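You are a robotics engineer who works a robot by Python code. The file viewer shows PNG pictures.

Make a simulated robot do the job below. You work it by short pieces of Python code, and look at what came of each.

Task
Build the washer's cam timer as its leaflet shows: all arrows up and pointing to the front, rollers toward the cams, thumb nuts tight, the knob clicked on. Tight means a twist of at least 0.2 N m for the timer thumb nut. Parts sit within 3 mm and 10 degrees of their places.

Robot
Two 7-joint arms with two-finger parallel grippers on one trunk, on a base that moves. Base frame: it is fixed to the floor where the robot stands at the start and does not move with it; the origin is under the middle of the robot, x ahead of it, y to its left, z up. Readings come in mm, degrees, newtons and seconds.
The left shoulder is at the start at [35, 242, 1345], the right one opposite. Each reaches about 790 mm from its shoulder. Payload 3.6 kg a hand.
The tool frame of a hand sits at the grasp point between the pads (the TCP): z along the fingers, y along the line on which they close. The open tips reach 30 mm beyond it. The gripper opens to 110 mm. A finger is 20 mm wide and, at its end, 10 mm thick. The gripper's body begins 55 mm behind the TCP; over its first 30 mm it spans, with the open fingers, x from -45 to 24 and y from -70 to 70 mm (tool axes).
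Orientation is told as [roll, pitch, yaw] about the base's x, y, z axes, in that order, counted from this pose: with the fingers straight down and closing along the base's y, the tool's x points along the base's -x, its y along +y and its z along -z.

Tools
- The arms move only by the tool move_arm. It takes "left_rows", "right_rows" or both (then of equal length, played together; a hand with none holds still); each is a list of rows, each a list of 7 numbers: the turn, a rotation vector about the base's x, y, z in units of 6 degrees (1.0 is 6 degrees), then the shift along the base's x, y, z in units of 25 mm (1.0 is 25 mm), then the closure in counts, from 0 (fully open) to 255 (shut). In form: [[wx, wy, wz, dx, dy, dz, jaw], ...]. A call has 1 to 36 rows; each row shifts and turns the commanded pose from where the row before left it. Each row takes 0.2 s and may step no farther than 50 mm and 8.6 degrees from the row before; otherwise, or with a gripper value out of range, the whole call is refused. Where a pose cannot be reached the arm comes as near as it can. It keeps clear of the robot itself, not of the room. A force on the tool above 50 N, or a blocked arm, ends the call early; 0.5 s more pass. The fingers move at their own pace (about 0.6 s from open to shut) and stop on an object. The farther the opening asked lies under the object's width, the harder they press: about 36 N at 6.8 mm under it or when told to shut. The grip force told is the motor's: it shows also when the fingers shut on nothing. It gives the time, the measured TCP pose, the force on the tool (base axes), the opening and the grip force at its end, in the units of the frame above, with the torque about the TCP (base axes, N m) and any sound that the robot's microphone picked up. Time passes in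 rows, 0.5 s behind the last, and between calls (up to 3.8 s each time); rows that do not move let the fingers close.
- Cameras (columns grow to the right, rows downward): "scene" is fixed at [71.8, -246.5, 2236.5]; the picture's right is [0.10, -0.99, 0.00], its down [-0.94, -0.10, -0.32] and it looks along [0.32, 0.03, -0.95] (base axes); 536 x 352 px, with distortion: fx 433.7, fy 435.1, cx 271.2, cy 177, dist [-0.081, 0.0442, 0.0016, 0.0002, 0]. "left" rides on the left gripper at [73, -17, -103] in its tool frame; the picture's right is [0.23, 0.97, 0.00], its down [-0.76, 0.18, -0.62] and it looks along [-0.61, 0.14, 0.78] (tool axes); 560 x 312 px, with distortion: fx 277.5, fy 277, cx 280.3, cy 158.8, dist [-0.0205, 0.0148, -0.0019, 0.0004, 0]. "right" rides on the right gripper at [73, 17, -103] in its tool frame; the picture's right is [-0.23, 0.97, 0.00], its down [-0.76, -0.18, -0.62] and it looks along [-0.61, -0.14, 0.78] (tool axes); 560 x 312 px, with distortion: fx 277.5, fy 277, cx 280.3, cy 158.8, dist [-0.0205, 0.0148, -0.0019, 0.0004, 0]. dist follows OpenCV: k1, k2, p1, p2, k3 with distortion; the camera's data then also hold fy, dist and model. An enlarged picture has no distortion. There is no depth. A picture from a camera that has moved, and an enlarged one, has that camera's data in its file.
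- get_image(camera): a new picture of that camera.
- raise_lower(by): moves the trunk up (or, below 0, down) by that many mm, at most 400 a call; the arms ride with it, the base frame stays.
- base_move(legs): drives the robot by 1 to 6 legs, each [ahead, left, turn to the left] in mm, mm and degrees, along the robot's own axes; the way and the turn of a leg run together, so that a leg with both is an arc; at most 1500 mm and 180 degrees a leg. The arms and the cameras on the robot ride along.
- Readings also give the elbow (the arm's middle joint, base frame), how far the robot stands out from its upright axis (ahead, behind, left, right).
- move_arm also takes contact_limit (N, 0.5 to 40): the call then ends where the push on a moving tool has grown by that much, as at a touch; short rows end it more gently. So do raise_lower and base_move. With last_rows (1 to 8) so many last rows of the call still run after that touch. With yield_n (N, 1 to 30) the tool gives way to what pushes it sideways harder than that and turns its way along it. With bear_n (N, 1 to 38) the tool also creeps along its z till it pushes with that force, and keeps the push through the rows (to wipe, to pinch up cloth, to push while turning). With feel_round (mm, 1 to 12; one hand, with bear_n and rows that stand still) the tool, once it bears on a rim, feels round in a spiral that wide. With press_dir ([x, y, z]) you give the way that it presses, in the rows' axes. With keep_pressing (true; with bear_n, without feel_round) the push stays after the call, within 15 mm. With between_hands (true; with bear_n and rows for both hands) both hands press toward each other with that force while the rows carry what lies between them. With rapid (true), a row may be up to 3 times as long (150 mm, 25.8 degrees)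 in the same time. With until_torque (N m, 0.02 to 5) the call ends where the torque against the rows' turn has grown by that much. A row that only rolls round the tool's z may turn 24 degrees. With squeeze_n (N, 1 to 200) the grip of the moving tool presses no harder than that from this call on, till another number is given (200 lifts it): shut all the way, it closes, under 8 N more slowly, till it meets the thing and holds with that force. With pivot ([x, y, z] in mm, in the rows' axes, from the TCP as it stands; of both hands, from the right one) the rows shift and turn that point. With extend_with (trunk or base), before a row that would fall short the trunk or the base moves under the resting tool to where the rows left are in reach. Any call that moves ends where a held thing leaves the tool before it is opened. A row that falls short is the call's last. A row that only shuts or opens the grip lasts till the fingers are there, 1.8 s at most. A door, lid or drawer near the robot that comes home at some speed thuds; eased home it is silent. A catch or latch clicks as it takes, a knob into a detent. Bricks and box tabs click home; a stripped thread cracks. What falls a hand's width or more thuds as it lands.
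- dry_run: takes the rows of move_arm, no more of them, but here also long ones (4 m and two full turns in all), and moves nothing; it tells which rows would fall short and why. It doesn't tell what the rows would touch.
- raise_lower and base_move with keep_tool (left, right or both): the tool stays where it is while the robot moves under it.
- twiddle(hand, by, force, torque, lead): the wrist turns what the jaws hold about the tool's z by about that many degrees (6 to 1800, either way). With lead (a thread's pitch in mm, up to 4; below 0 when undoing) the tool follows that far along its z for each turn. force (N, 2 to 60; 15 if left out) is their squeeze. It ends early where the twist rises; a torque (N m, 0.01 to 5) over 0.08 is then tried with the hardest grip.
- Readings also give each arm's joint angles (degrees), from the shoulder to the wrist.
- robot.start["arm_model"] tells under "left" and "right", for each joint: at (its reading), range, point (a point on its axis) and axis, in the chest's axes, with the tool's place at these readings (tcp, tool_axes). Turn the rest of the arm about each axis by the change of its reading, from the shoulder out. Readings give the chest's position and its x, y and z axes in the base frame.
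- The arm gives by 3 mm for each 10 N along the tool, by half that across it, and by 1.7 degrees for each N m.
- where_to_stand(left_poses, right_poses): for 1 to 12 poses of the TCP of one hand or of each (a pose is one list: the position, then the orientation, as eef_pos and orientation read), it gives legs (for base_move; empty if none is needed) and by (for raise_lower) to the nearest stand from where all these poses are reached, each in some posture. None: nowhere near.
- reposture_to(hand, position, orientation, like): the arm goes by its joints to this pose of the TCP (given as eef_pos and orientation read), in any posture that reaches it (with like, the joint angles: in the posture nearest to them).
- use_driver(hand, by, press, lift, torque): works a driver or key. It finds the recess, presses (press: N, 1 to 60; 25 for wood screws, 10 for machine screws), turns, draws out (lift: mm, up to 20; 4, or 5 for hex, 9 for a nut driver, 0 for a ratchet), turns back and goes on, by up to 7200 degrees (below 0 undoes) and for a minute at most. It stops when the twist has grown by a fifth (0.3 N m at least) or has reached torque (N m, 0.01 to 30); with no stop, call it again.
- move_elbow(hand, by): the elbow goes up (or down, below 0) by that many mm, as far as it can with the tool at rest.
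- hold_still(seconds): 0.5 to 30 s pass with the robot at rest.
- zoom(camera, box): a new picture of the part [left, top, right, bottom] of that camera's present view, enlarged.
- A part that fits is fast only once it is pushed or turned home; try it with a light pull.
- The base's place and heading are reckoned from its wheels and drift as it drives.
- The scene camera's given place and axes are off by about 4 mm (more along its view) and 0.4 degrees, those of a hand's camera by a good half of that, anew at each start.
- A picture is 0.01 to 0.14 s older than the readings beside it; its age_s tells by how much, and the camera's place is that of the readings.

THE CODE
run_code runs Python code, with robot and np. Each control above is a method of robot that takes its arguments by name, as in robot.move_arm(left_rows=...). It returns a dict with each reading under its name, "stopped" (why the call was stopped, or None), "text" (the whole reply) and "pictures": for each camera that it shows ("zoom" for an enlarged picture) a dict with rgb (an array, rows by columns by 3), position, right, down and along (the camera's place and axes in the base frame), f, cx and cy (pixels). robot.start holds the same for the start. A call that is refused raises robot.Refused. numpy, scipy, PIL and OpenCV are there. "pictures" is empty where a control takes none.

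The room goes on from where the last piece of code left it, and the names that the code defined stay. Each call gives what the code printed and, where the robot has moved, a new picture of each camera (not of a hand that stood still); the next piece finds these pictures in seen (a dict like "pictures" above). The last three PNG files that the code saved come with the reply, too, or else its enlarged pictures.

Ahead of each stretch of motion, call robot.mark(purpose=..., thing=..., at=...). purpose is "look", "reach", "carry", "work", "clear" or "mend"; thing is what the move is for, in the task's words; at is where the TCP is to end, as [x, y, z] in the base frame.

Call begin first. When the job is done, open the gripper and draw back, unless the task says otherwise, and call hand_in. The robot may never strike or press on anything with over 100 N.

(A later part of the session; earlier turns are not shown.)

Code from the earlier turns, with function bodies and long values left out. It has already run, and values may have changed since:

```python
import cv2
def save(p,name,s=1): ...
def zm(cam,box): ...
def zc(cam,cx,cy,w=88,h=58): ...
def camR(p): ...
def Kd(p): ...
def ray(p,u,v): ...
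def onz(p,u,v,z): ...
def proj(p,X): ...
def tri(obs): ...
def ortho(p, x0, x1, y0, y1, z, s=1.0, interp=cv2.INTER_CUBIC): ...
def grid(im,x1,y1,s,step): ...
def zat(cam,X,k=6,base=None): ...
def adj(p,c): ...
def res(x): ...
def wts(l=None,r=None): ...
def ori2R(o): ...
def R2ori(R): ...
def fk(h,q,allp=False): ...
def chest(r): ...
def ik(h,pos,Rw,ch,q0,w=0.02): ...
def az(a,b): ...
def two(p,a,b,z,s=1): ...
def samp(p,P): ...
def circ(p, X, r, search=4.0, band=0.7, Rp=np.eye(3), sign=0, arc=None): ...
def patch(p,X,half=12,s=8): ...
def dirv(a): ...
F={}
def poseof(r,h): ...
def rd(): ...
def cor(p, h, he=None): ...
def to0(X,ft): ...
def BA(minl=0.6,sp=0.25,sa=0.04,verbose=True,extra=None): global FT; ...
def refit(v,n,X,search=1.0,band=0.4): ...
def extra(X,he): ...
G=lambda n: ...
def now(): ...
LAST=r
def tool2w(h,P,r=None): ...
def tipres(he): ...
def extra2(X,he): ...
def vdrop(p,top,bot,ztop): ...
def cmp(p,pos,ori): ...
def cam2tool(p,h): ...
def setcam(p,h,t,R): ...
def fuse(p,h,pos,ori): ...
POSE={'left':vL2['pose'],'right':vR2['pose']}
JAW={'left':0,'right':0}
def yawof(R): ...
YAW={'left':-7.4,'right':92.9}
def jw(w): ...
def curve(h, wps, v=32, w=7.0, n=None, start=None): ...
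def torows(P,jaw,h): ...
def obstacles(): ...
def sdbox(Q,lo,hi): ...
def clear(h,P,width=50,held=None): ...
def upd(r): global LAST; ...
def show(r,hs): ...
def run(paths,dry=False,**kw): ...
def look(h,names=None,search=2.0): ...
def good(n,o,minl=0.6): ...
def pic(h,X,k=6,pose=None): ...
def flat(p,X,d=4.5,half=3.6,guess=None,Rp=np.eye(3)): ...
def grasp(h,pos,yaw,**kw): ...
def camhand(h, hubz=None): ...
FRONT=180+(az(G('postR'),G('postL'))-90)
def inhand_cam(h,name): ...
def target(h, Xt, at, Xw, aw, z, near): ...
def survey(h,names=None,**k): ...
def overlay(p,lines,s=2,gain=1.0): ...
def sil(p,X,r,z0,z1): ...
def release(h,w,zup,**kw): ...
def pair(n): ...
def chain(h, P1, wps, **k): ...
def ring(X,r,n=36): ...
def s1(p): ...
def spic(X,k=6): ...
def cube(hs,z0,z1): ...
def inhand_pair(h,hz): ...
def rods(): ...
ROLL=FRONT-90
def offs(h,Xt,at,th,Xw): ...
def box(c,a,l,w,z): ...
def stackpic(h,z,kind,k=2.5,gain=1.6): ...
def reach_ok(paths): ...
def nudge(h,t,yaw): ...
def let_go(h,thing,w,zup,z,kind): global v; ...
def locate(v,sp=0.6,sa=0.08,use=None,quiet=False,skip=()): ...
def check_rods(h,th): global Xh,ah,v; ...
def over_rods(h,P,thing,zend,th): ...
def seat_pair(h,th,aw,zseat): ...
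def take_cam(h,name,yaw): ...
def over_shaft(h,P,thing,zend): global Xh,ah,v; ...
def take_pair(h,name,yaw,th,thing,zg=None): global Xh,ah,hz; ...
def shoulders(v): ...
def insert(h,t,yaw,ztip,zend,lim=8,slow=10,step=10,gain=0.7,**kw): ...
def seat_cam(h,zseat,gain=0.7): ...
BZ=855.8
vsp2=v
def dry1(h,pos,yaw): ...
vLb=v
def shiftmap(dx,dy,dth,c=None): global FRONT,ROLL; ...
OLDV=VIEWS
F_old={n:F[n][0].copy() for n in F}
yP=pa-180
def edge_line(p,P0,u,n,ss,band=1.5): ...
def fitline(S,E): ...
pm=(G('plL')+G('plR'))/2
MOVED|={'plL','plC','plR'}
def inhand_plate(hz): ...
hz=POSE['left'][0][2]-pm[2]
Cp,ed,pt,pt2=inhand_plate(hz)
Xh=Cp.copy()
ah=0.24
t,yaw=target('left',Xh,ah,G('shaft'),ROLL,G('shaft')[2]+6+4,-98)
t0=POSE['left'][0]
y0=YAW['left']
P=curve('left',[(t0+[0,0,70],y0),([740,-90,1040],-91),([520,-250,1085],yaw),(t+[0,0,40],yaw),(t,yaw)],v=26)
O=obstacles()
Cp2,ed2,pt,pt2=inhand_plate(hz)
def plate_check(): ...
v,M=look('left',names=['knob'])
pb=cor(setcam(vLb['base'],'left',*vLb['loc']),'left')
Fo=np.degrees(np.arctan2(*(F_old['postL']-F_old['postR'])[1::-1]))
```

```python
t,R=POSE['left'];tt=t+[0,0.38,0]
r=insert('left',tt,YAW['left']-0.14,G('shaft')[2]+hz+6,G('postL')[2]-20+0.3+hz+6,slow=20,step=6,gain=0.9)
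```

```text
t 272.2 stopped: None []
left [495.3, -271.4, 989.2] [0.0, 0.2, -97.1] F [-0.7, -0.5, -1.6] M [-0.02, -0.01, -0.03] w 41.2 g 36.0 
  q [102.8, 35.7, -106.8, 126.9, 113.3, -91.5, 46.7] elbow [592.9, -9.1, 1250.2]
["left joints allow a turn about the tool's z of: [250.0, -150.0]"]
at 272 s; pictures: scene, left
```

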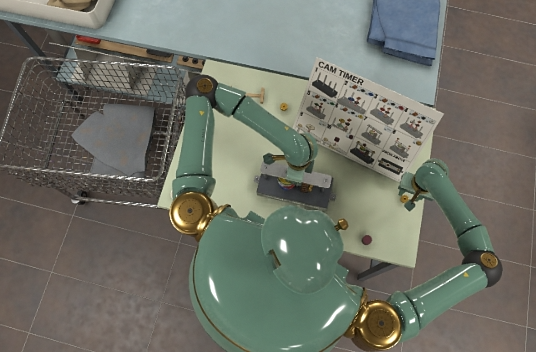

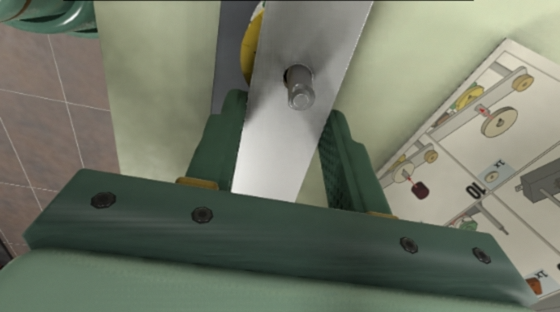

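```python
def sreg():
    # the scene camera keeps the map as it was before the base's turn
    pass
save(spic((F_old['postL']+F_old['postR'])/2,5),'b.png',2)
P,J=release('left',54,1042)
robot.mark(purpose='clear',thing='bridge plate',at=[float(a) for a in P[-1,:3]])
r=run({'left':(P,J)})
MOVED|={'rodB','rodF'}
v,M=look('left',names=['shaft','postR','postL']);locate(v);save(M,'a.png')
p=pic('left',(G('shaft')+G('postR'))/2-[0,0,20],1.6)
mid=(G('postL')+G('postR'))/2
save(overlay(p,[box(mid,ROLL,220,42,G('postL')[2]-14)],gain=1.0),'c.png')
```

```text
t 273.9 stopped: None []
left [494.7, -273.3, 1041.2] [0.3, -0.4, -97.6] F [0.6, 0.1, -0.3] M [0.04, 0.01, -0.01] w 54.5 g 0.0 
  q [110.3, 36.7, -103.9, 128.2, 123.2, -94.0, 45.9] elbow [589.2, -1.3, 1283.5]
["left joints allow a turn about the tool's z of: [260.0, -160.0]"]
located [ 494.4  -272.47 1040.95] [  0.28  -0.42 -97.66] shift [ 0.02 -0.01 -0.19  0.01 -0.   -0.  ] sd [0.11 0.14 0.29] ['shaft', 'postR'] max res 0.01
at 274 s; pictures: scene, left, b.png, a.png, c.png
```

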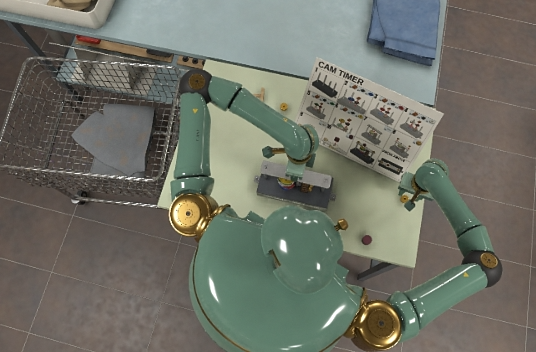

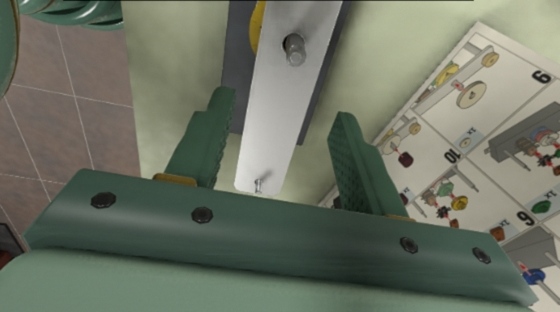

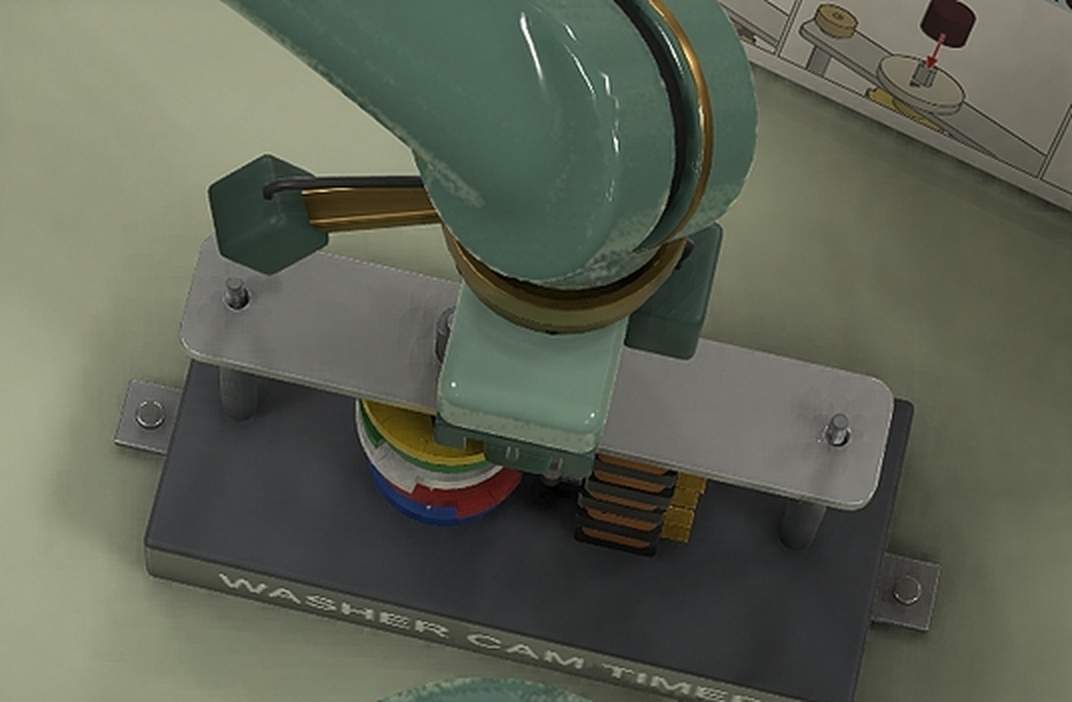

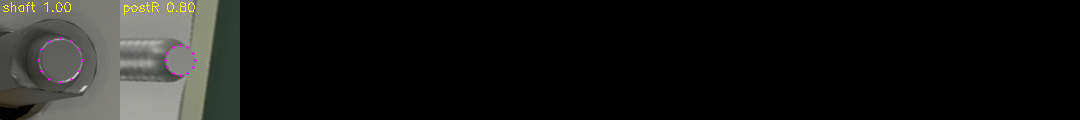

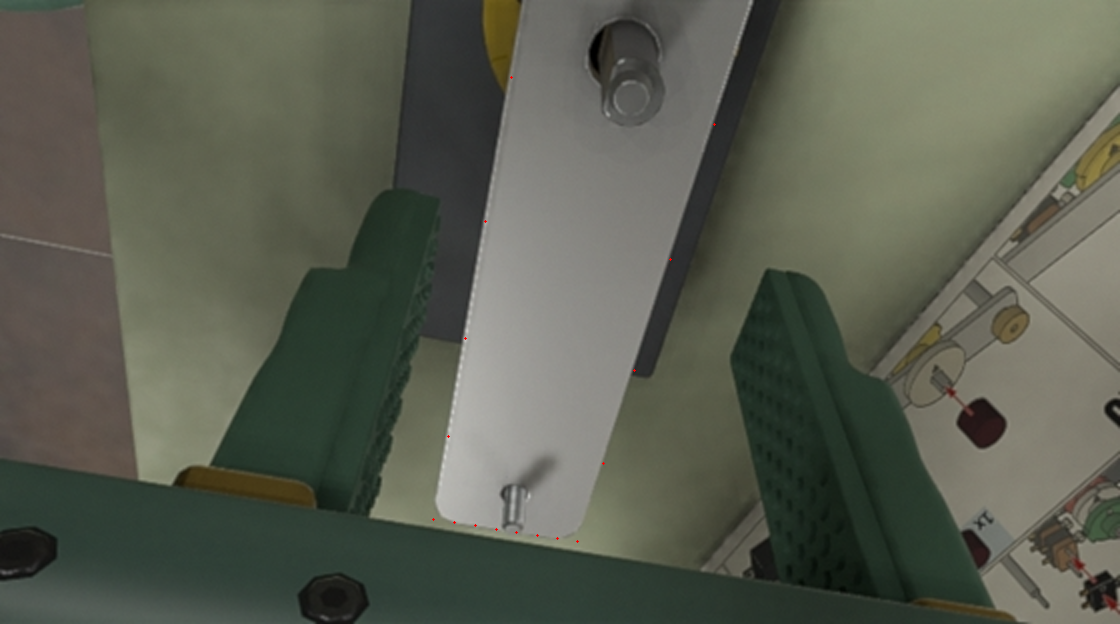

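```python
c=G('nutA');yN=-108
P=curve('left',[([600,-215,1060],-100),([c[0]-15,c[1]+25,1010],yN),([c[0],c[1],950],yN),([c[0],c[1],900],yN)])
PP=np.vstack([P,P[-1]-[0,0,46,0,0,0]]);print(len(P),clear('left',PP,44));reach_ok({'left':(PP,jw(42))})
# the leaflet's left edge, from two well located views
def leaf_pts():
    pl=cor(setcam(v['base'],'left',*POSE['left']),'left');return pl
save(spic([760,-270,930],3.5),'a.png',2)
```

```text
16 {'finger': 21, 'body': 20, 'wrist': 12, 'cam': 123}
every row is in reach
at 274 s; pictures: scene, a.png
```

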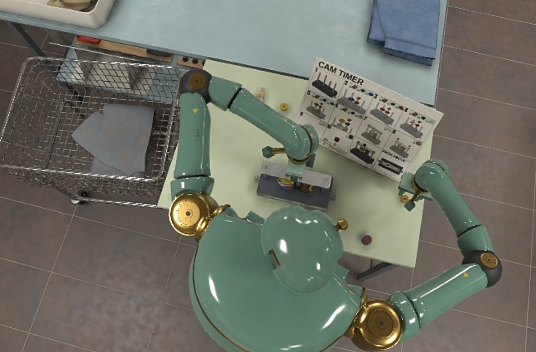

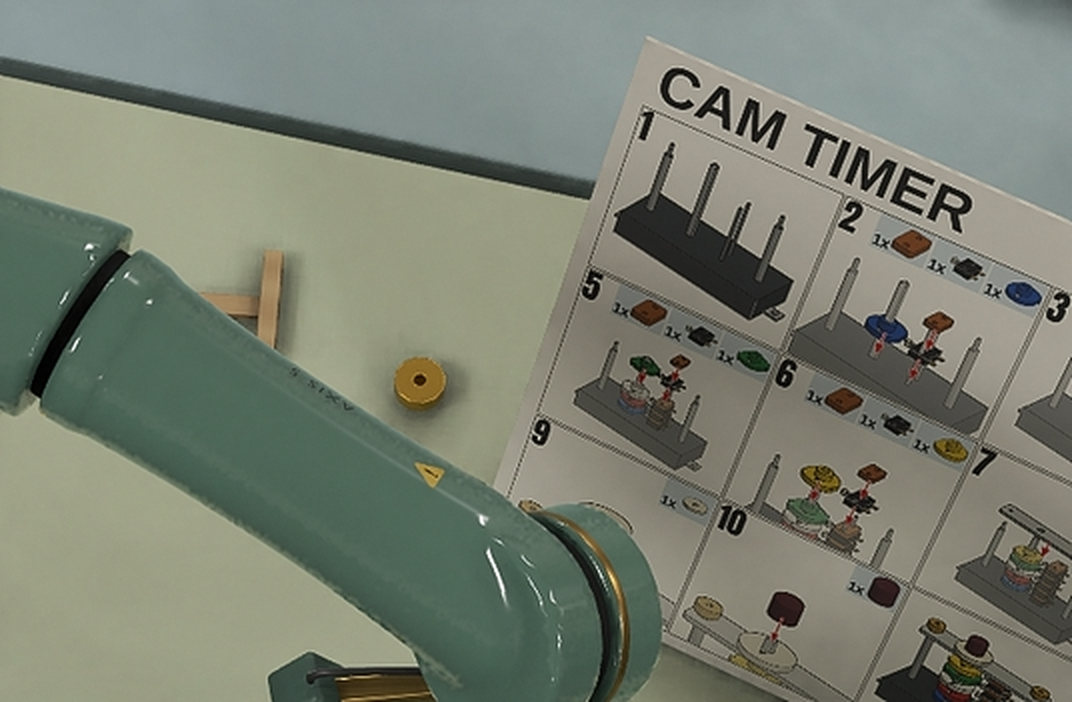

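```python
ps=spic([760,-270,930],3.5)
pv=cor(setcam(vsp2['base'],'left',*vsp2['loc']),'left')
vb=OLDV[9];pb_=cor(setcam(vb['base'],'left',*vb['loc']),'left')
v5=OLDV[3];p5=cor(setcam(v5['base'],'left',*v5['pose']),'left')
big=lambda p:cv2.resize(p['rgb'],None,fx=2,fy=2,interpolation=cv2.INTER_CUBIC)
save(big(pv),'a.png');save(big(pb_),'b.png')
t,R=POSE['left'];W=t+[0,0,190]
pw_=spic(W-[1.0,2,0]+[0,0,-30],4.5)
q=LAST['left_joint angles'];cp,cR=chest(LAST);T,RT,pts=fk('left',q,True);pts=cp+pts@cR.T;print(pts,cp+cR@T,t)
fa_=np.degrees(np.arctan2(*(pts[5]-pts[4])[1::-1]));print(fa_)
Wc=W-[0,1.9,0]
save(overlay(pw_,[ring(Wc,50,48),ring(Wc,40,24),np.linspace(Wc-60*dirv(fa_+90),Wc+60*dirv(fa_+90),13)]),'c.png')
```

```text
[[ 252.41  -97.7  1228.4 ]
 [ 281.86  -36.41 1228.4 ]
 [ 371.77  -17.58 1246.42]
 [ 588.01   -1.83 1285.59]
 [ 575.46  -96.45 1270.58]
 [ 493.36 -270.23 1232.92]
 [ 493.62 -270.69 1177.87]] [ 494.32 -271.74 1042.85] [ 494.4  -272.47 1040.95]
-115.28820255841056
at 274 s; pictures: a.png, b.png, c.png
```

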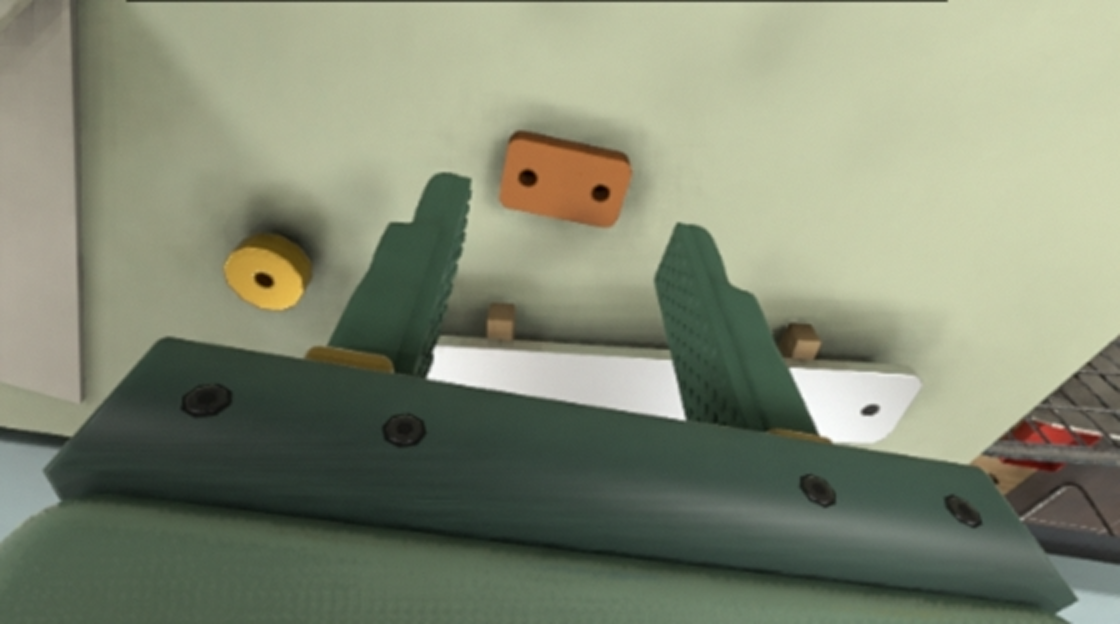

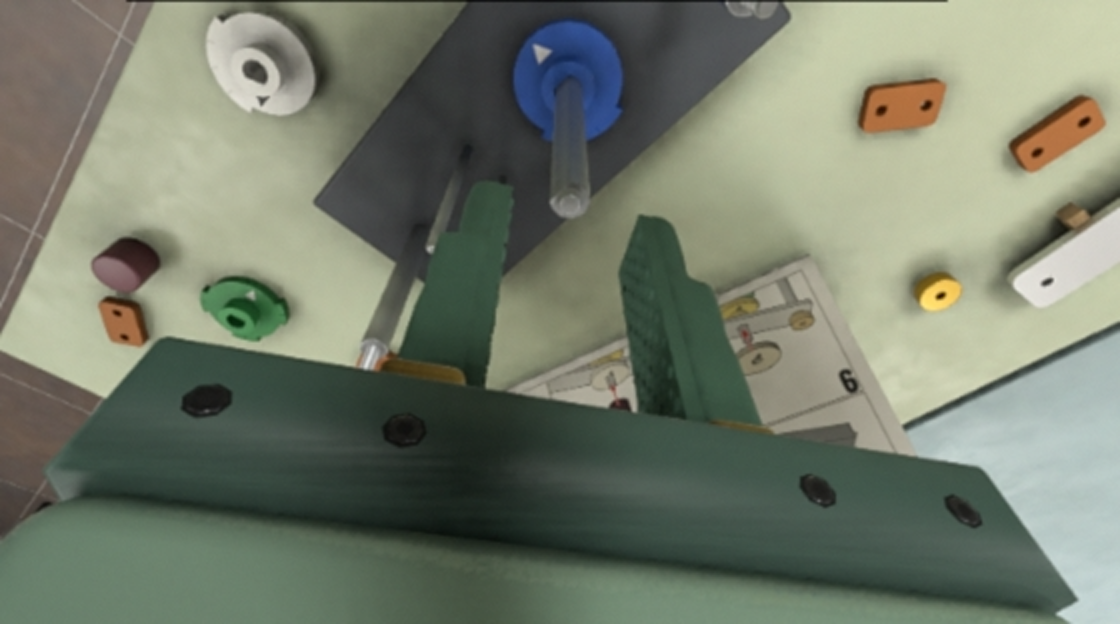

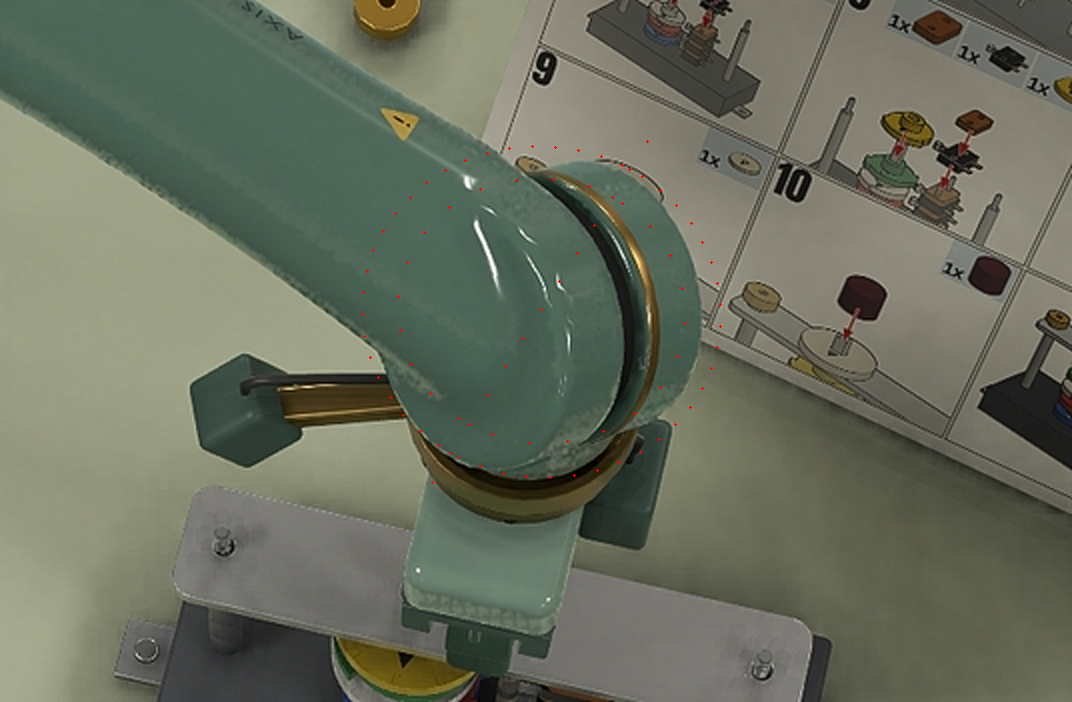

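```python
BLc=onz(pb_,808/2,254/2,820);RB=onz(pv,80/2,401/2,818);print(BLc,RB)
d=(RB-BLc)*[1,1,0];d/=np.linalg.norm(d);nrm=np.array([-d[1],d[0],0]);print('edge azimuth',np.degrees(np.arctan2(d[1],d[0])),'nut to edge plane',(F_old['nutA']-BLc)@nrm)
def onplane(p,u,v):
    o,r=ray(p,u,v);return o+r*((BLc-o)@nrm)/(r@nrm)
print('front edge',onplane(pb_,915/2,452/2),'rear edge',onplane(pv,72/2,5/2))
o,r_=ray(ps,646/2,37/2);e=onplane(pb_,915/2,452/2)-BLc;e/=np.linalg.norm(e)
A=np.array([r_,-e]).T;s_=np.linalg.lstsq(A,BLc-o,rcond=None)[0];print('top corner',o+s_[0]*r_,BLc+s_[1]*e)
```

```text
[ 701.59 -249.19  820.  ] [ 880.88 -321.07  818.  ]
edge azimuth -21.844943276012668 nut to edge plane 66.10447128281953
front edge [ 754.23 -270.3   946.24] rear edge [ 712.77 -253.68  819.18]
top corner [ 821.95 -302.65 1110.56] [ 822.92 -297.83 1110.96]
at 274 s; pictures: none, as the robot has not moved
```

```python
def obstacles():
    P=[]
    for n,r_ in (('shaft',6),('postL',6),('postR',6)):
        X=G(n)
        for z in np.arange(X[2],850,-5): P.append([X[0],X[1],z,r_,0])
    for s in np.linspace(-0.08,1.08,45):
        for w in (-21,0,21): X=G('postR')+(G('postL')-G('postR'))*s+w*dirv(FRONT);P.append([X[0],X[1],G('postL')[2]-14,0,0])
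    BL=np.array([701.5,-246,820.]);BR=np.array([553,-635,820.]);up=np.array([121,-50,291.]);dn=np.array([59,-22,-291.])
    for a in np.linspace(0,1,30):
        for b in np.linspace(0,1,30): P.append(list(BL+(BR-BL)*a+up*b)+[3,1]);P.append(list(BL+(BR-BL)*a+up+dn*b)+[3,1])
    return np.array(P)
yN=-111
P=curve('left',[([600,-190,1060],-102),([c[0]-15,c[1]+35,1000],yN),([c[0]+1,c[1]+3,945],yN),([c[0],c[1],900],yN)])
PP=np.vstack([P,P[-1]-[0,0,46,0,0,0]]);print(len(P),clear('left',PP,44));reach_ok({'left':(PP,jw(42))})
robot.mark(purpose='reach',thing='thumb nut',at=[float(c[0]),float(c[1]),854])
r=run({'left':(P,jw(42))})
v,M=look('left',names=['nutA'],search=3);print(v['obs']['nutA']['X']-G('nutA'),v['obs']['nutA']['r'],v['obs']['nutA']['inl'])
p=pic('left',G('nutA'),4);save(p,'a.png',2);save(patch(p,G('nutA'),18,18),'b.png')
```

```text
16 {'finger': 21, 'body': 18, 'wrist': 9, 'cam': 120}
every row is in reach
t 277.4 stopped: None []
left [790.7, -210.4, 900.2] [-0.3, 0.4, -110.7] F [-0.8, 0.0, -0.3] M [-0.01, 0.01, -0.02] w 42.2 g 0.1 
  q [85.1, 33.6, -96.2, 56.6, 114.9, -89.0, -35.1] elbow [587.6, -17.8, 1166.3]
["left joints allow a turn about the tool's z of: [140.0, -220.0]"]
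[0.2  1.51 0.  ] 3.326567784959136 0.9666666666666667
at 277 s; pictures: scene, left, a.png, b.png
```

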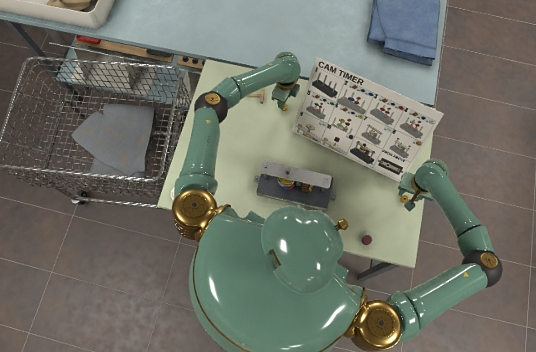

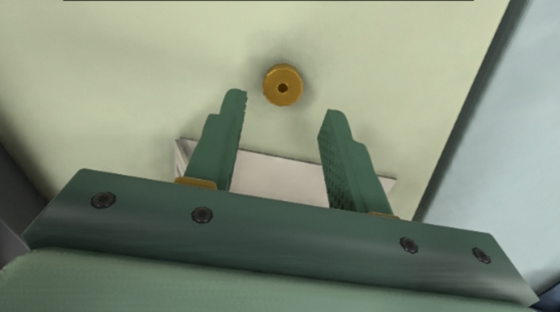

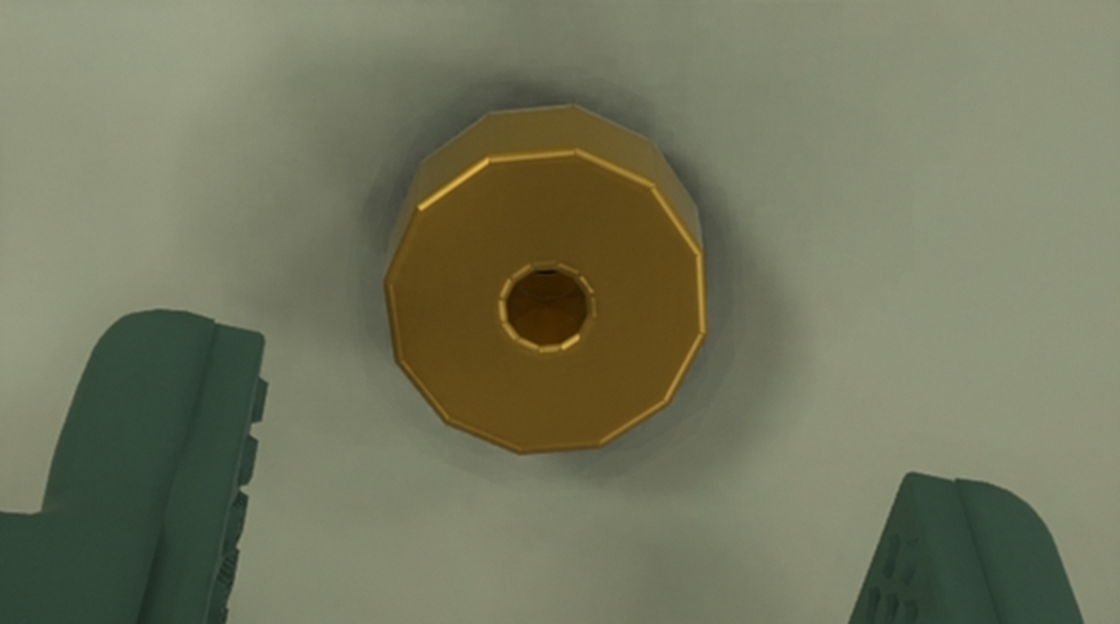

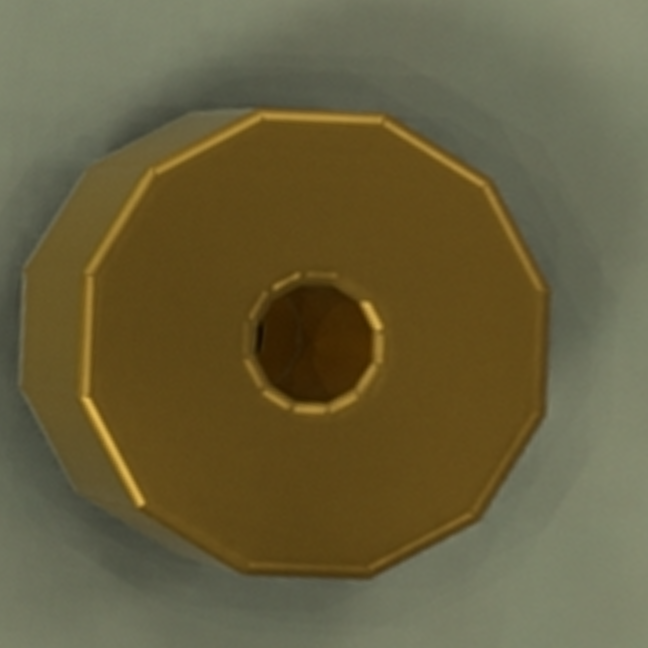

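```python
F['nutA'][1]=F['nutB'][1]=3.3;locate(v)
def inhand_nut(h,hz):
    t,R=POSE[h];p=pic(h,t+R@[0,0,hz],4.2);pt=cor(setcam(p,h,np.zeros(3),np.eye(3)),h)
    C=circ(pt,[0,0,hz],3.3,2.2,band=0.45,sign=1);print('nut hole',C[0],np.round(C[1:],2))
    ex=[fitline(*edge_line(pt,C[0]+[12.9*s_,0,0],np.array([0,1.,0]),np.array([1.,0,0]),np.linspace(-2.5,2.5,20),band=1))for s_ in (1,-1)];print('flats',np.round(ex,2).tolist())
    return C[0],overlay(pt,[ring(C[0],C[1],12),ring(C[0],13.2,12)],gain=1.3)
c=G('nutA').copy()
r=grasp('left',[c[0],c[1],855],-122);MOVED.add('nutA')
v,M=look('left',names=['shaft']);POSE['left']=v['pose'];hz=POSE['left'][0][2]-c[2];print(hz)
Xh,im=inhand_nut('left',hz);save(im,'a.png')
```

```text
located [ 791.85 -210.57  900.87] [  -0.31    0.32 -110.69] shift [ 0.43 -0.84  0.34 -0.02 -0.01  0.  ] sd [0.14 0.27 0.55] ['nutA'] max res 0.02
t 279.3 stopped: None []
left [790.5, -210.3, 855.6] [0.1, -0.2, -122.0] F [0.5, -0.2, 0.8] M [0.01, 0.0, 0.03] w 25.1 g 36.3 
  q [79.3, 31.1, -93.9, 51.3, 110.6, -83.8, -50.8] elbow [581.7, -31.8, 1146.2]
["left joints allow a turn about the tool's z of: [120.0, -230.0]"]
23.1279631275155
nut hole [ 0.11 -0.06 23.13] [ 3.28  0.06  1.   40.71]
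flats [[1.41, -0.14, 1.0], [-0.3, -0.08, 1.0]]
at 279 s; pictures: scene, left, a.png
```

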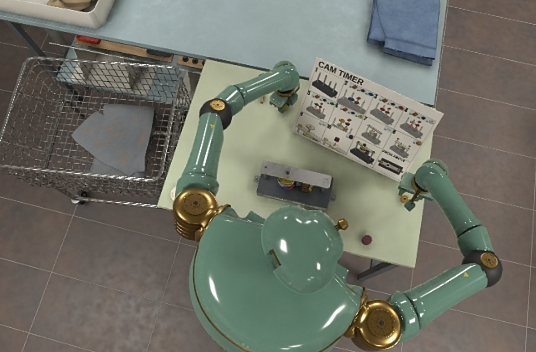

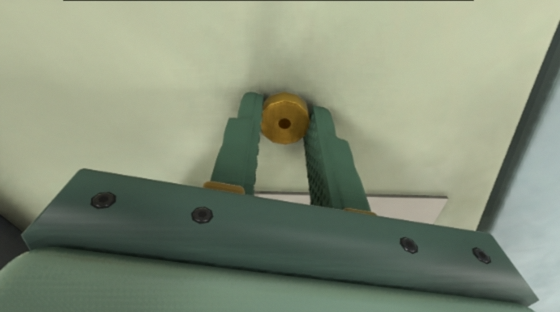

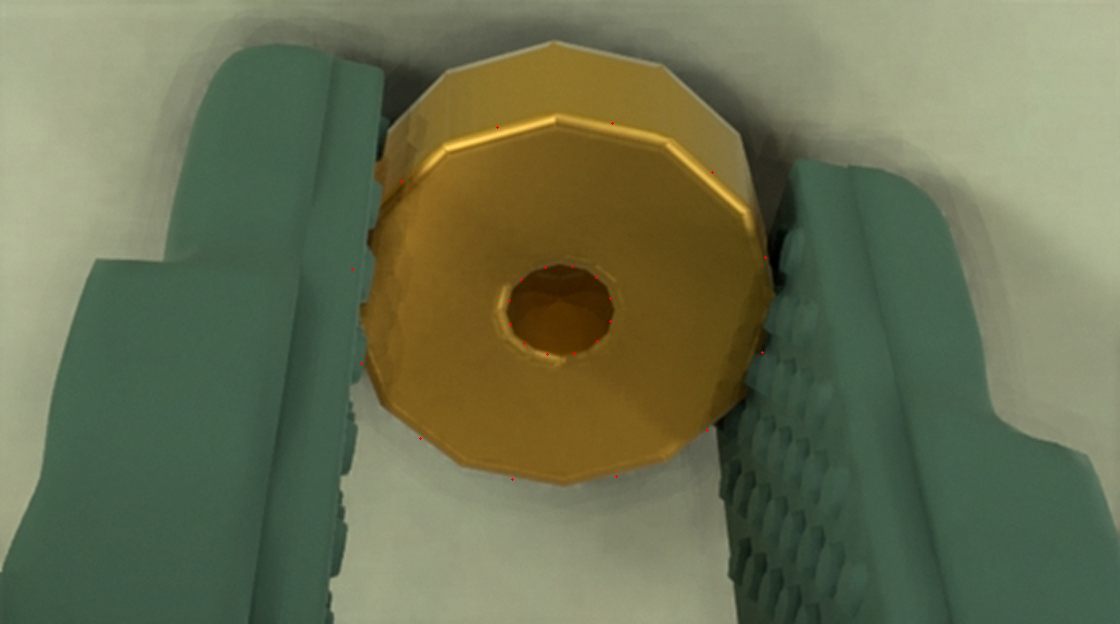

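```python
NH=14.8
def nut_target(h,post,yaw,above):
    R=ori2R([0,0,yaw]);t=G(post)-R@(Xh*[1,1,0]);t[2]=G(post)[2]+above+NH+hz;return t
t=nut_target('left','postL',-8,8)
t0=POSE['left'][0];y0=YAW['left']
P=curve('left',[(t0+[0,3,45],y0),([765,-150,960],-112),([600,-160,1065],-50),(t+[0,0,40],-8),(t,-8)],w=8.2)
print(len(P),clear('left',P,26,(14,38)));reach_ok({'left':(P,255)})
robot.mark(purpose='carry',thing='thumb nut',at=[float(t[0]),float(t[1]),1016])
r=run({'left':(P,255)})
v,M=look('left',names=['shaft','postR','dial']);locate(v);save(M,'a.png')
Xh,im=inhand_nut('left',hz);offs('left',Xh,0,NH,G('postL'))
p=pic('left',G('postL')-[0,0,5],3.5)
save(overlay(p,[ring(G('postL')-[0,0,14],3.7,16),box(mid,ROLL,220,42,G('postL')[2]-14)],gain=1.0),'b.png')
```

```text
20 {'finger': 18, 'body': 18, 'wrist': 3, 'cam': 123, 'held': 5}
every row is in reach
t 283.5 stopped: None []
left [507.5, -180.3, 1025.1] [-0.1, 0.2, -8.3] F [-0.1, 0.6, 0.5] M [0.0, -0.04, 0.01] w 25.1 g 35.9 
  q [118.8, 54.6, -117.4, 138.7, 118.1, -88.9, 124.3] elbow [558.6, 97.5, 1290.2]
["left joints allow a turn about the tool's z of: [340.0, -60.0]"]
located [ 506.95 -179.15 1025.08] [-0.02  0.19 -8.34] shift [-1.07 -0.78 -0.18 -0.    0.01 -0.02] sd [0.27 0.24 0.51] ['shaft'] max res 0.02
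nut hole [-0.08 -0.08 23.13] [ 3.36  0.05  0.95 46.79]
flats [[-0.08, 0.16, 1.0], [-0.2, -0.09, 1.0]]
underside - tip [-0.68 -1.6   7.8 ] heading 171.66 tilt [-0.02  0.19]
at 284 s; pictures: scene, left, a.png, b.png
```

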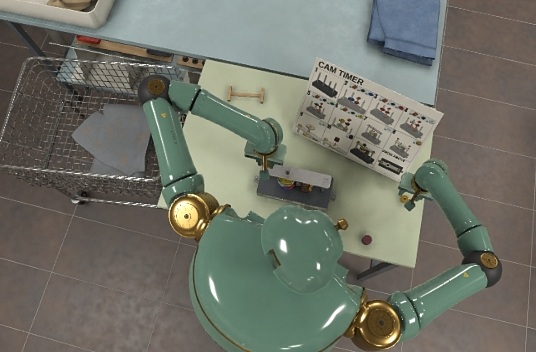

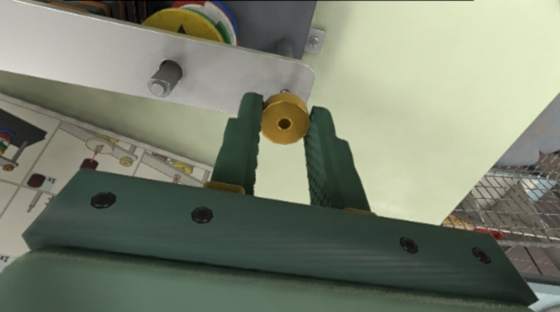

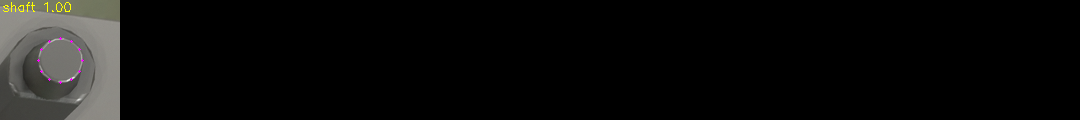

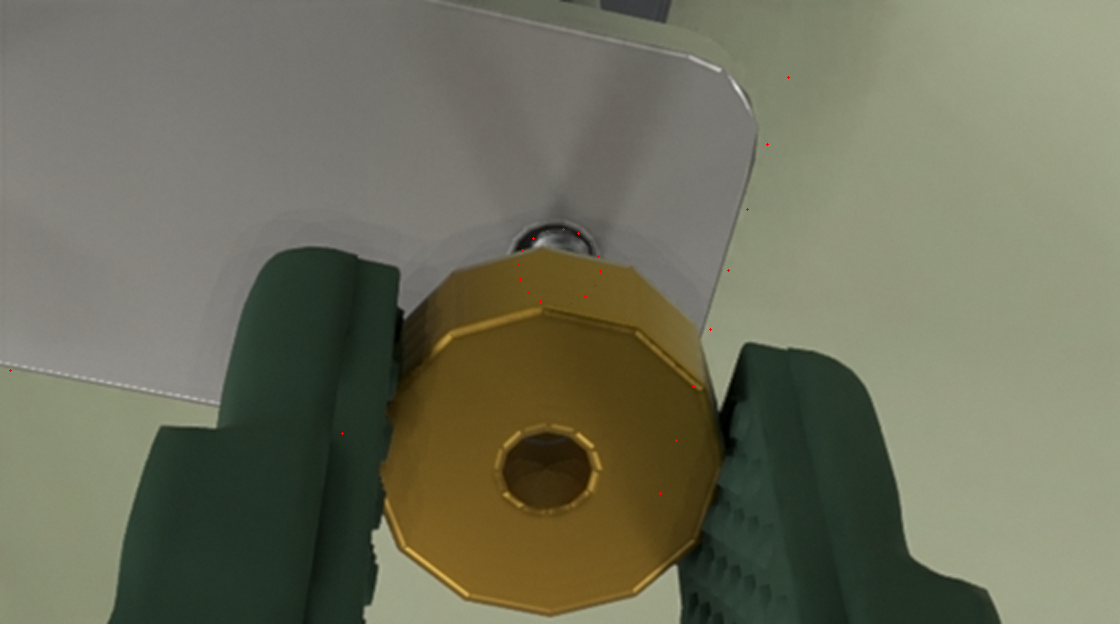

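```python
t=nut_target('left','postL',YAW['left'],0);print(t)
t[:2]+=[-0.1,-0.2]
def lower_touch(h,t,ztip,depth,lim=3,gain=0.8):
    t0,R0_=POSE[h];o=R2ori(R0_);o[2]+=360*round((YAW[h]-o[2])/360)
    xy=t0[:2]+gain*(np.array(t[:2])-t0[:2]);oo=o*[.5,.5,1]
    zs=[(t0[2]+ztip+1)/2,ztip+1]+list(np.arange(ztip-0.5,ztip-depth-.01,-1.5))
    P=np.array([np.r_[t0,o]]+[np.r_[xy,z,oo] for z in zs])
    return run({h:(P,JAW[h])},contact_limit=lim)
r=lower_touch('left',t,t[2],13)
v,M=look('left',names=['shaft','postR']);locate(v);offs('left',Xh,0,NH,G('postL'))
save(pic('left',G('postL')+[0,0,5],3.5),'b.png',2)
```

```text
[ 507.5  -177.54 1017.28]
t 286.2 stopped: stopped in row 11 (left hand): the force on the tool changed by as much as was asked; the commanded pose now lies on the row's line, as far along as the tool got []
left [509.1, -177.6, 1007.1] [0.0, 0.1, -8.4] F [-1.6, 2.0, -1.8] M [0.04, 0.0, 0.01] w 25.1 g 36.2 
  q [115.9, 54.6, -118.4, 138.5, 113.9, -87.5, 124.3] elbow [563.5, 92.8, 1282.2]
["left joints allow a turn about the tool's z of: [330.0, -50.0]", "stopped in row 11 (left hand): the force on the tool changed by as much as was asked; the commanded pose now lies on the row's line, as far along as the tool got"]
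located [ 507.96 -177.92 1006.89] [ 0.05  0.1  -8.46] shift [-1.39 -0.87 -0.32  0.    0.01 -0.03] sd [0.29 0.26 0.49] ['shaft'] max res 0.03
underside - tip [  0.4   -0.34 -10.4 ] heading 171.54 tilt [0.05 0.1 ]
at 286 s; pictures: scene, left, b.png
```

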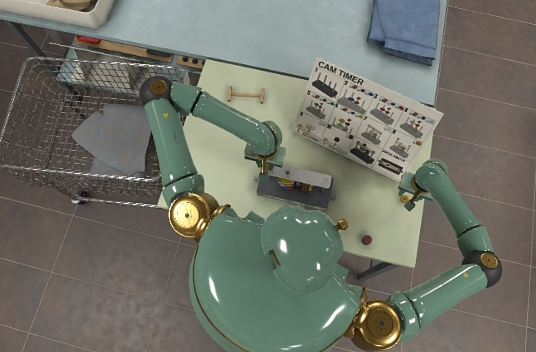

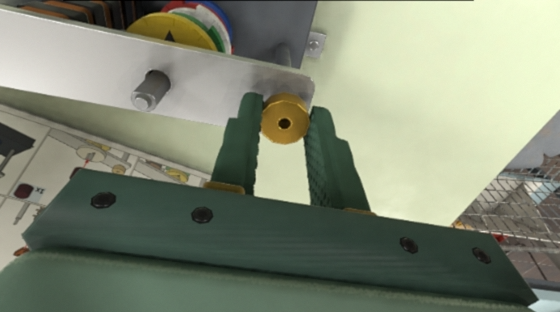

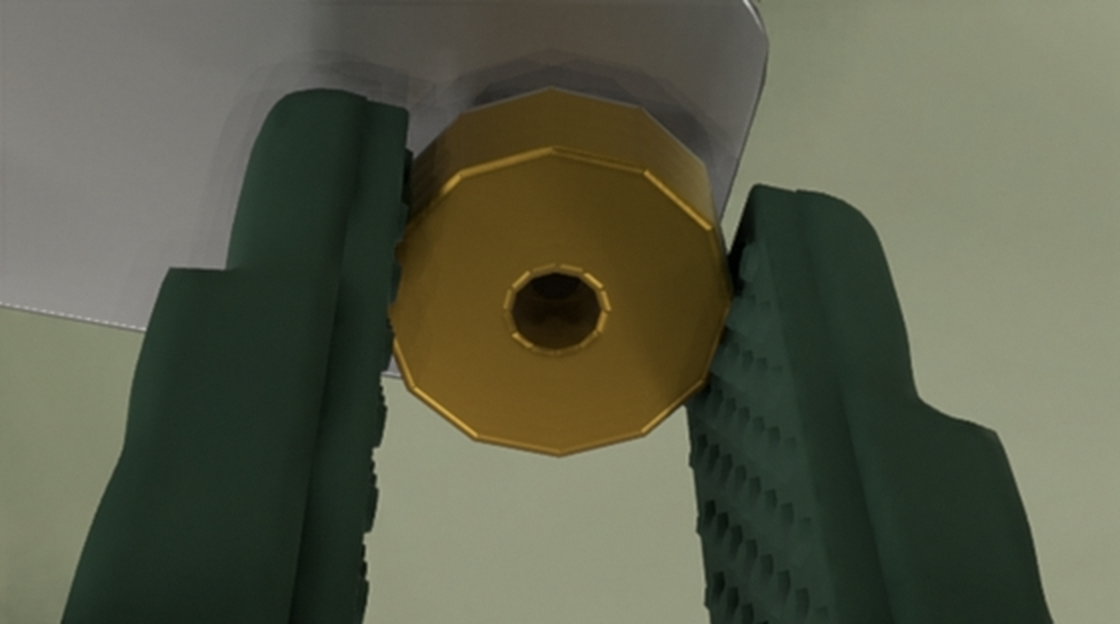

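```python
t=POSE['left'][0]
robot.mark(purpose='work',thing='thumb nut',at=[float(t[0]),float(t[1]),1003])
r=robot.twiddle(hand='left',by=1800,force=15,torque=0.3,lead=1.0)
print(r['text']);upd(r);JAW['left']=jw(r['left_width'])
```

```text
time: 345.1
left_eef_pos: [506.7, -176.1, 1005.3]
left_orientation: [0.2, -0.7, 41.9]
left_ft_force: [0.9, -0.7, -0.4]
left_mean force: [-0.44, 0.01, -0.29]
left_moment: [0.01, 0.01, 0.01]
left_width: 40.8
left_grasp_force: 0.0
left_joint angles: [74.6, 56.5, -73.3, 138.7, 122.5, -122.0, -170.8]
left_elbow: [553.5, 102.6, 1160.6]
right_eef_pos: [492.6, -647.7, 903.9]
right_orientation: [0.3, 0.0, -15.0]
right_ft_force: [1.3, -0.3, 0.4]
right_mean force: [-0.11, -0.15, 0.12]
right_moment: [0.0, 0.01, 0.02]
right_width: 43.7
right_grasp_force: 0.0
right_joint angles: [88.2, 38.5, -101.9, 87.7, 109.3, -86.3, 65.0]
right_elbow: [229.4, -740.1, 1181.4]
trunk travel left (down, up): [-342.0, 421.0]
robot x, y, heading: [122.0, -230.6, -25.6]
stands out: [569.0, 294.0, 554.0, 486.0]
chest position: [159.7, -246.3, 1228.2]
chest axes: [[0.8956, -0.4303, -0.113], [0.4331, 0.9014, 0.0], [0.1018, -0.0489, 0.9936]]
fingers rolled: 1210.0
strokes: 7
at 345 s; pictures: scene, left
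```

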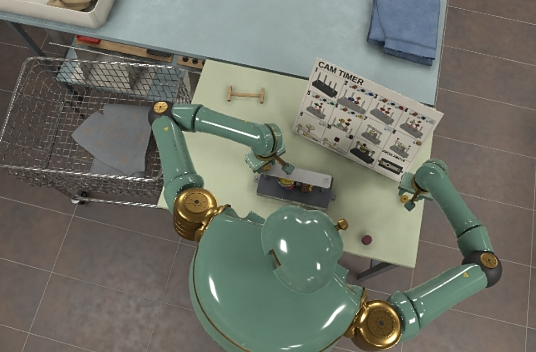

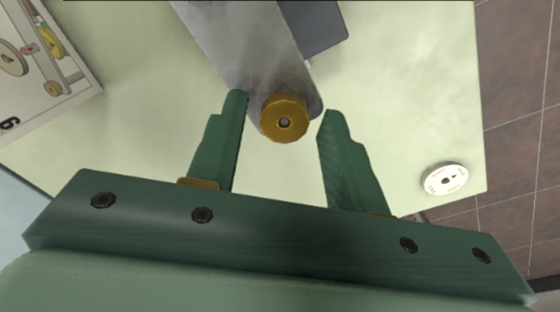

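```python
print(r['stopped'],[k for k in r if not k.startswith(('left','right'))])
YAW['left']=-318.1
v,M=look('left',names=['shaft','postL','dial']);locate(v);save(M,'a.png')
def nut_height(h,post):
    X=G(post);p=pic(h,X+[0,0,1],5)
    best=[]
    for dz in np.arange(-3,6.1,1.0):
        C=circ(p,X+[0,0,dz],3.3,1.0,band=0.45,sign=1)
        if C[3]>.6: best.append((dz,np.round(C[0]-X,2).tolist(),round(C[1],2),round(C[3],2)))
    print(*best,sep='\n');save(p,'b.png',2)
nut_height('left','postL')
save(spic(F_old['postL'],6),'c.png',2)
```

```text
None ['stopped', 'text', 'time', 'trunk travel left (down, up)', 'robot x, y, heading', 'stands out', 'chest position', 'chest axes', 'fingers rolled', 'strokes', 'pictures']
located [ 507.65 -177.34 1003.99] [ 0.28 -0.8  41.68] shift [ 0.22 -1.69 -0.79  0.04 -0.02 -0.06] sd [0.17 0.23 0.43] ['postL', 'dial'] max res 0.05
(np.float64(-1.0), [0.93, 1.42, -1.0], np.float64(3.29), np.float64(0.78))
(np.float64(0.0), [0.56, 0.91, 0.0], np.float64(3.26), np.float64(0.83))
(np.float64(1.0), [0.22, 0.39, 1.0], np.float64(3.23), np.float64(0.82))
(np.float64(2.0), [-0.12, -0.13, 2.0], np.float64(3.21), np.float64(0.82))
(np.float64(3.0), [-0.47, -0.65, 3.0], np.float64(3.18), np.float64(0.82))
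(np.float64(4.0), [-0.81, -1.17, 4.0], np.float64(3.16), np.float64(0.82))
(np.float64(5.0), [-1.14, -1.7, 5.0], np.float64(3.14), np.float64(0.82))
at 345 s; pictures: a.png, b.png, c.png
```

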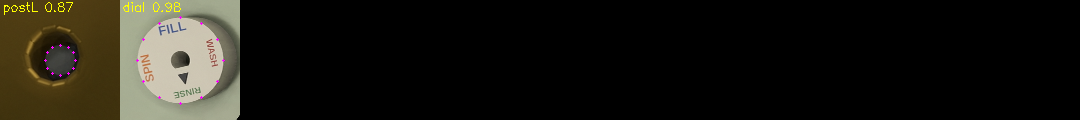

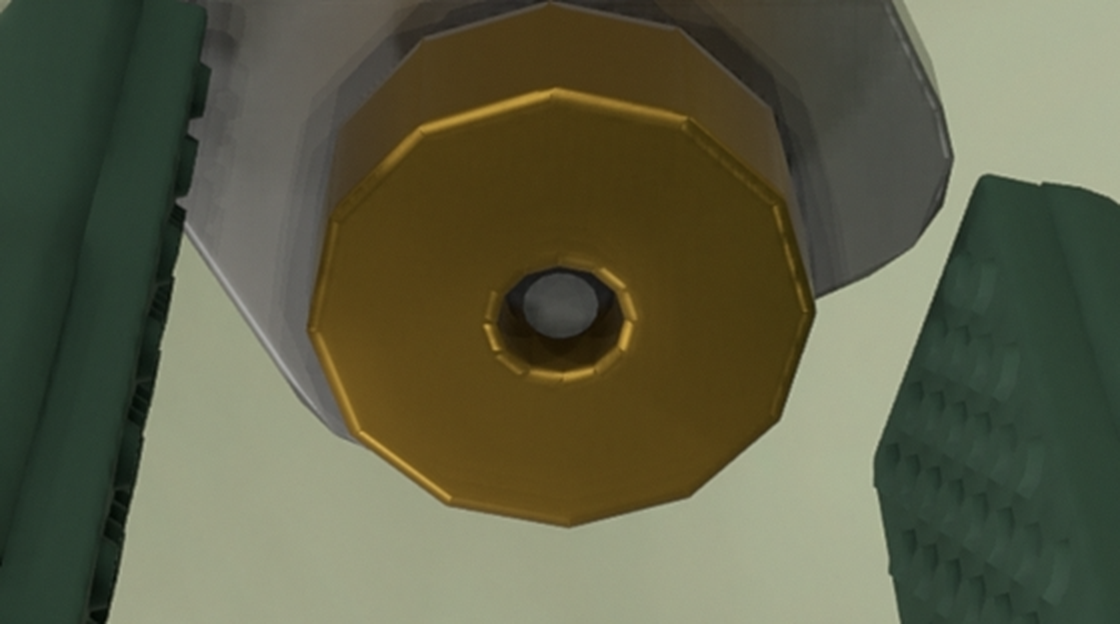

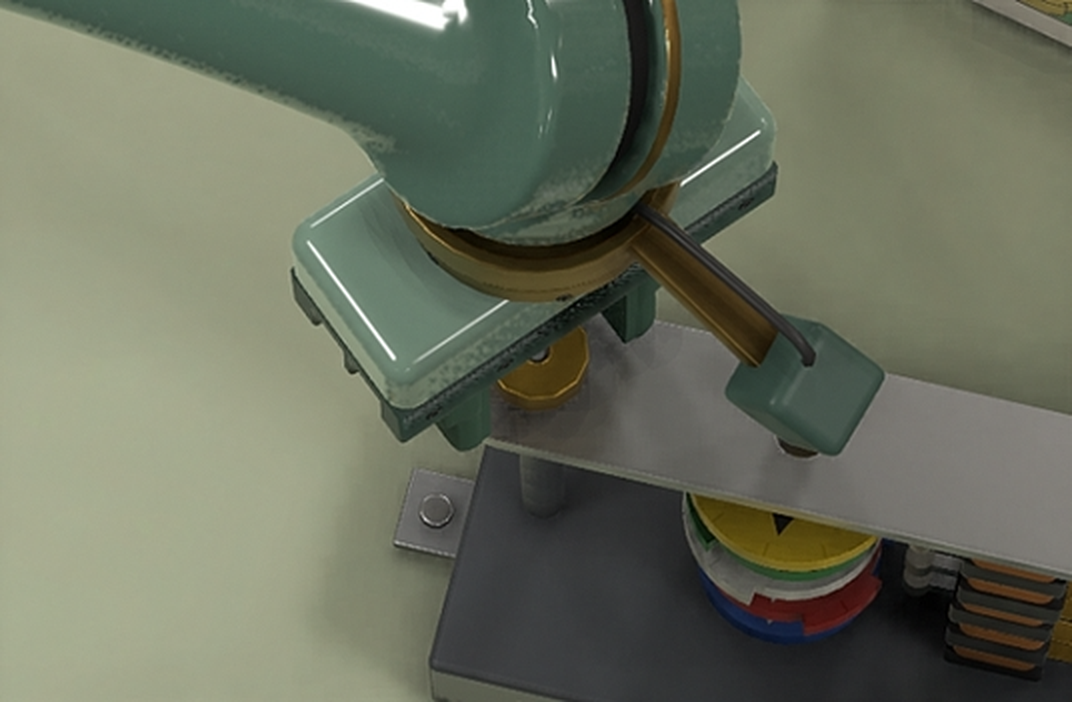

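```python
r=robot.twiddle(hand='left',by=720,force=15,torque=0.3,lead=1.0)
print(r['text']);upd(r);JAW['left']=jw(r['left_width'])
```

```text
time: 387.1
left_eef_pos: [508.2, -178.5, 1005.5]
left_orientation: [-0.4, 0.5, -158.7]
left_ft_force: [0.0, 0.4, 0.8]
left_mean force: [-0.15, 0.32, 0.13]
left_moment: [-0.03, 0.01, 0.0]
left_width: 40.4
left_grasp_force: 0.1
left_joint angles: [93.3, 57.7, -93.8, 138.7, 117.4, -106.1, -18.2]
left_elbow: [559.1, 106.8, 1212.0]
right_eef_pos: [492.6, -647.8, 903.9]
right_orientation: [0.3, 0.0, -15.0]
right_ft_force: [0.1, 0.2, 0.8]
right_mean force: [-0.08, -0.11, 0.09]
right_moment: [0.01, -0.01, 0.0]
right_width: 43.7
right_grasp_force: 0.1
right_joint angles: [88.3, 38.5, -101.9, 87.7, 109.3, -86.3, 65.0]
right_elbow: [229.4, -740.1, 1181.4]
trunk travel left (down, up): [-342.0, 421.0]
robot x, y, heading: [121.9, -230.6, -25.6]
stands out: [569.0, 294.0, 553.0, 486.0]
chest position: [159.7, -246.3, 1228.2]
chest axes: [[0.8956, -0.4303, -0.113], [0.433, 0.9014, 0.0], [0.1018, -0.0489, 0.9936]]
fingers rolled: 372.0
strokes: 5
stopped: the twist at the wrist rose to the torque asked for
at 387 s; pictures: scene, left
```

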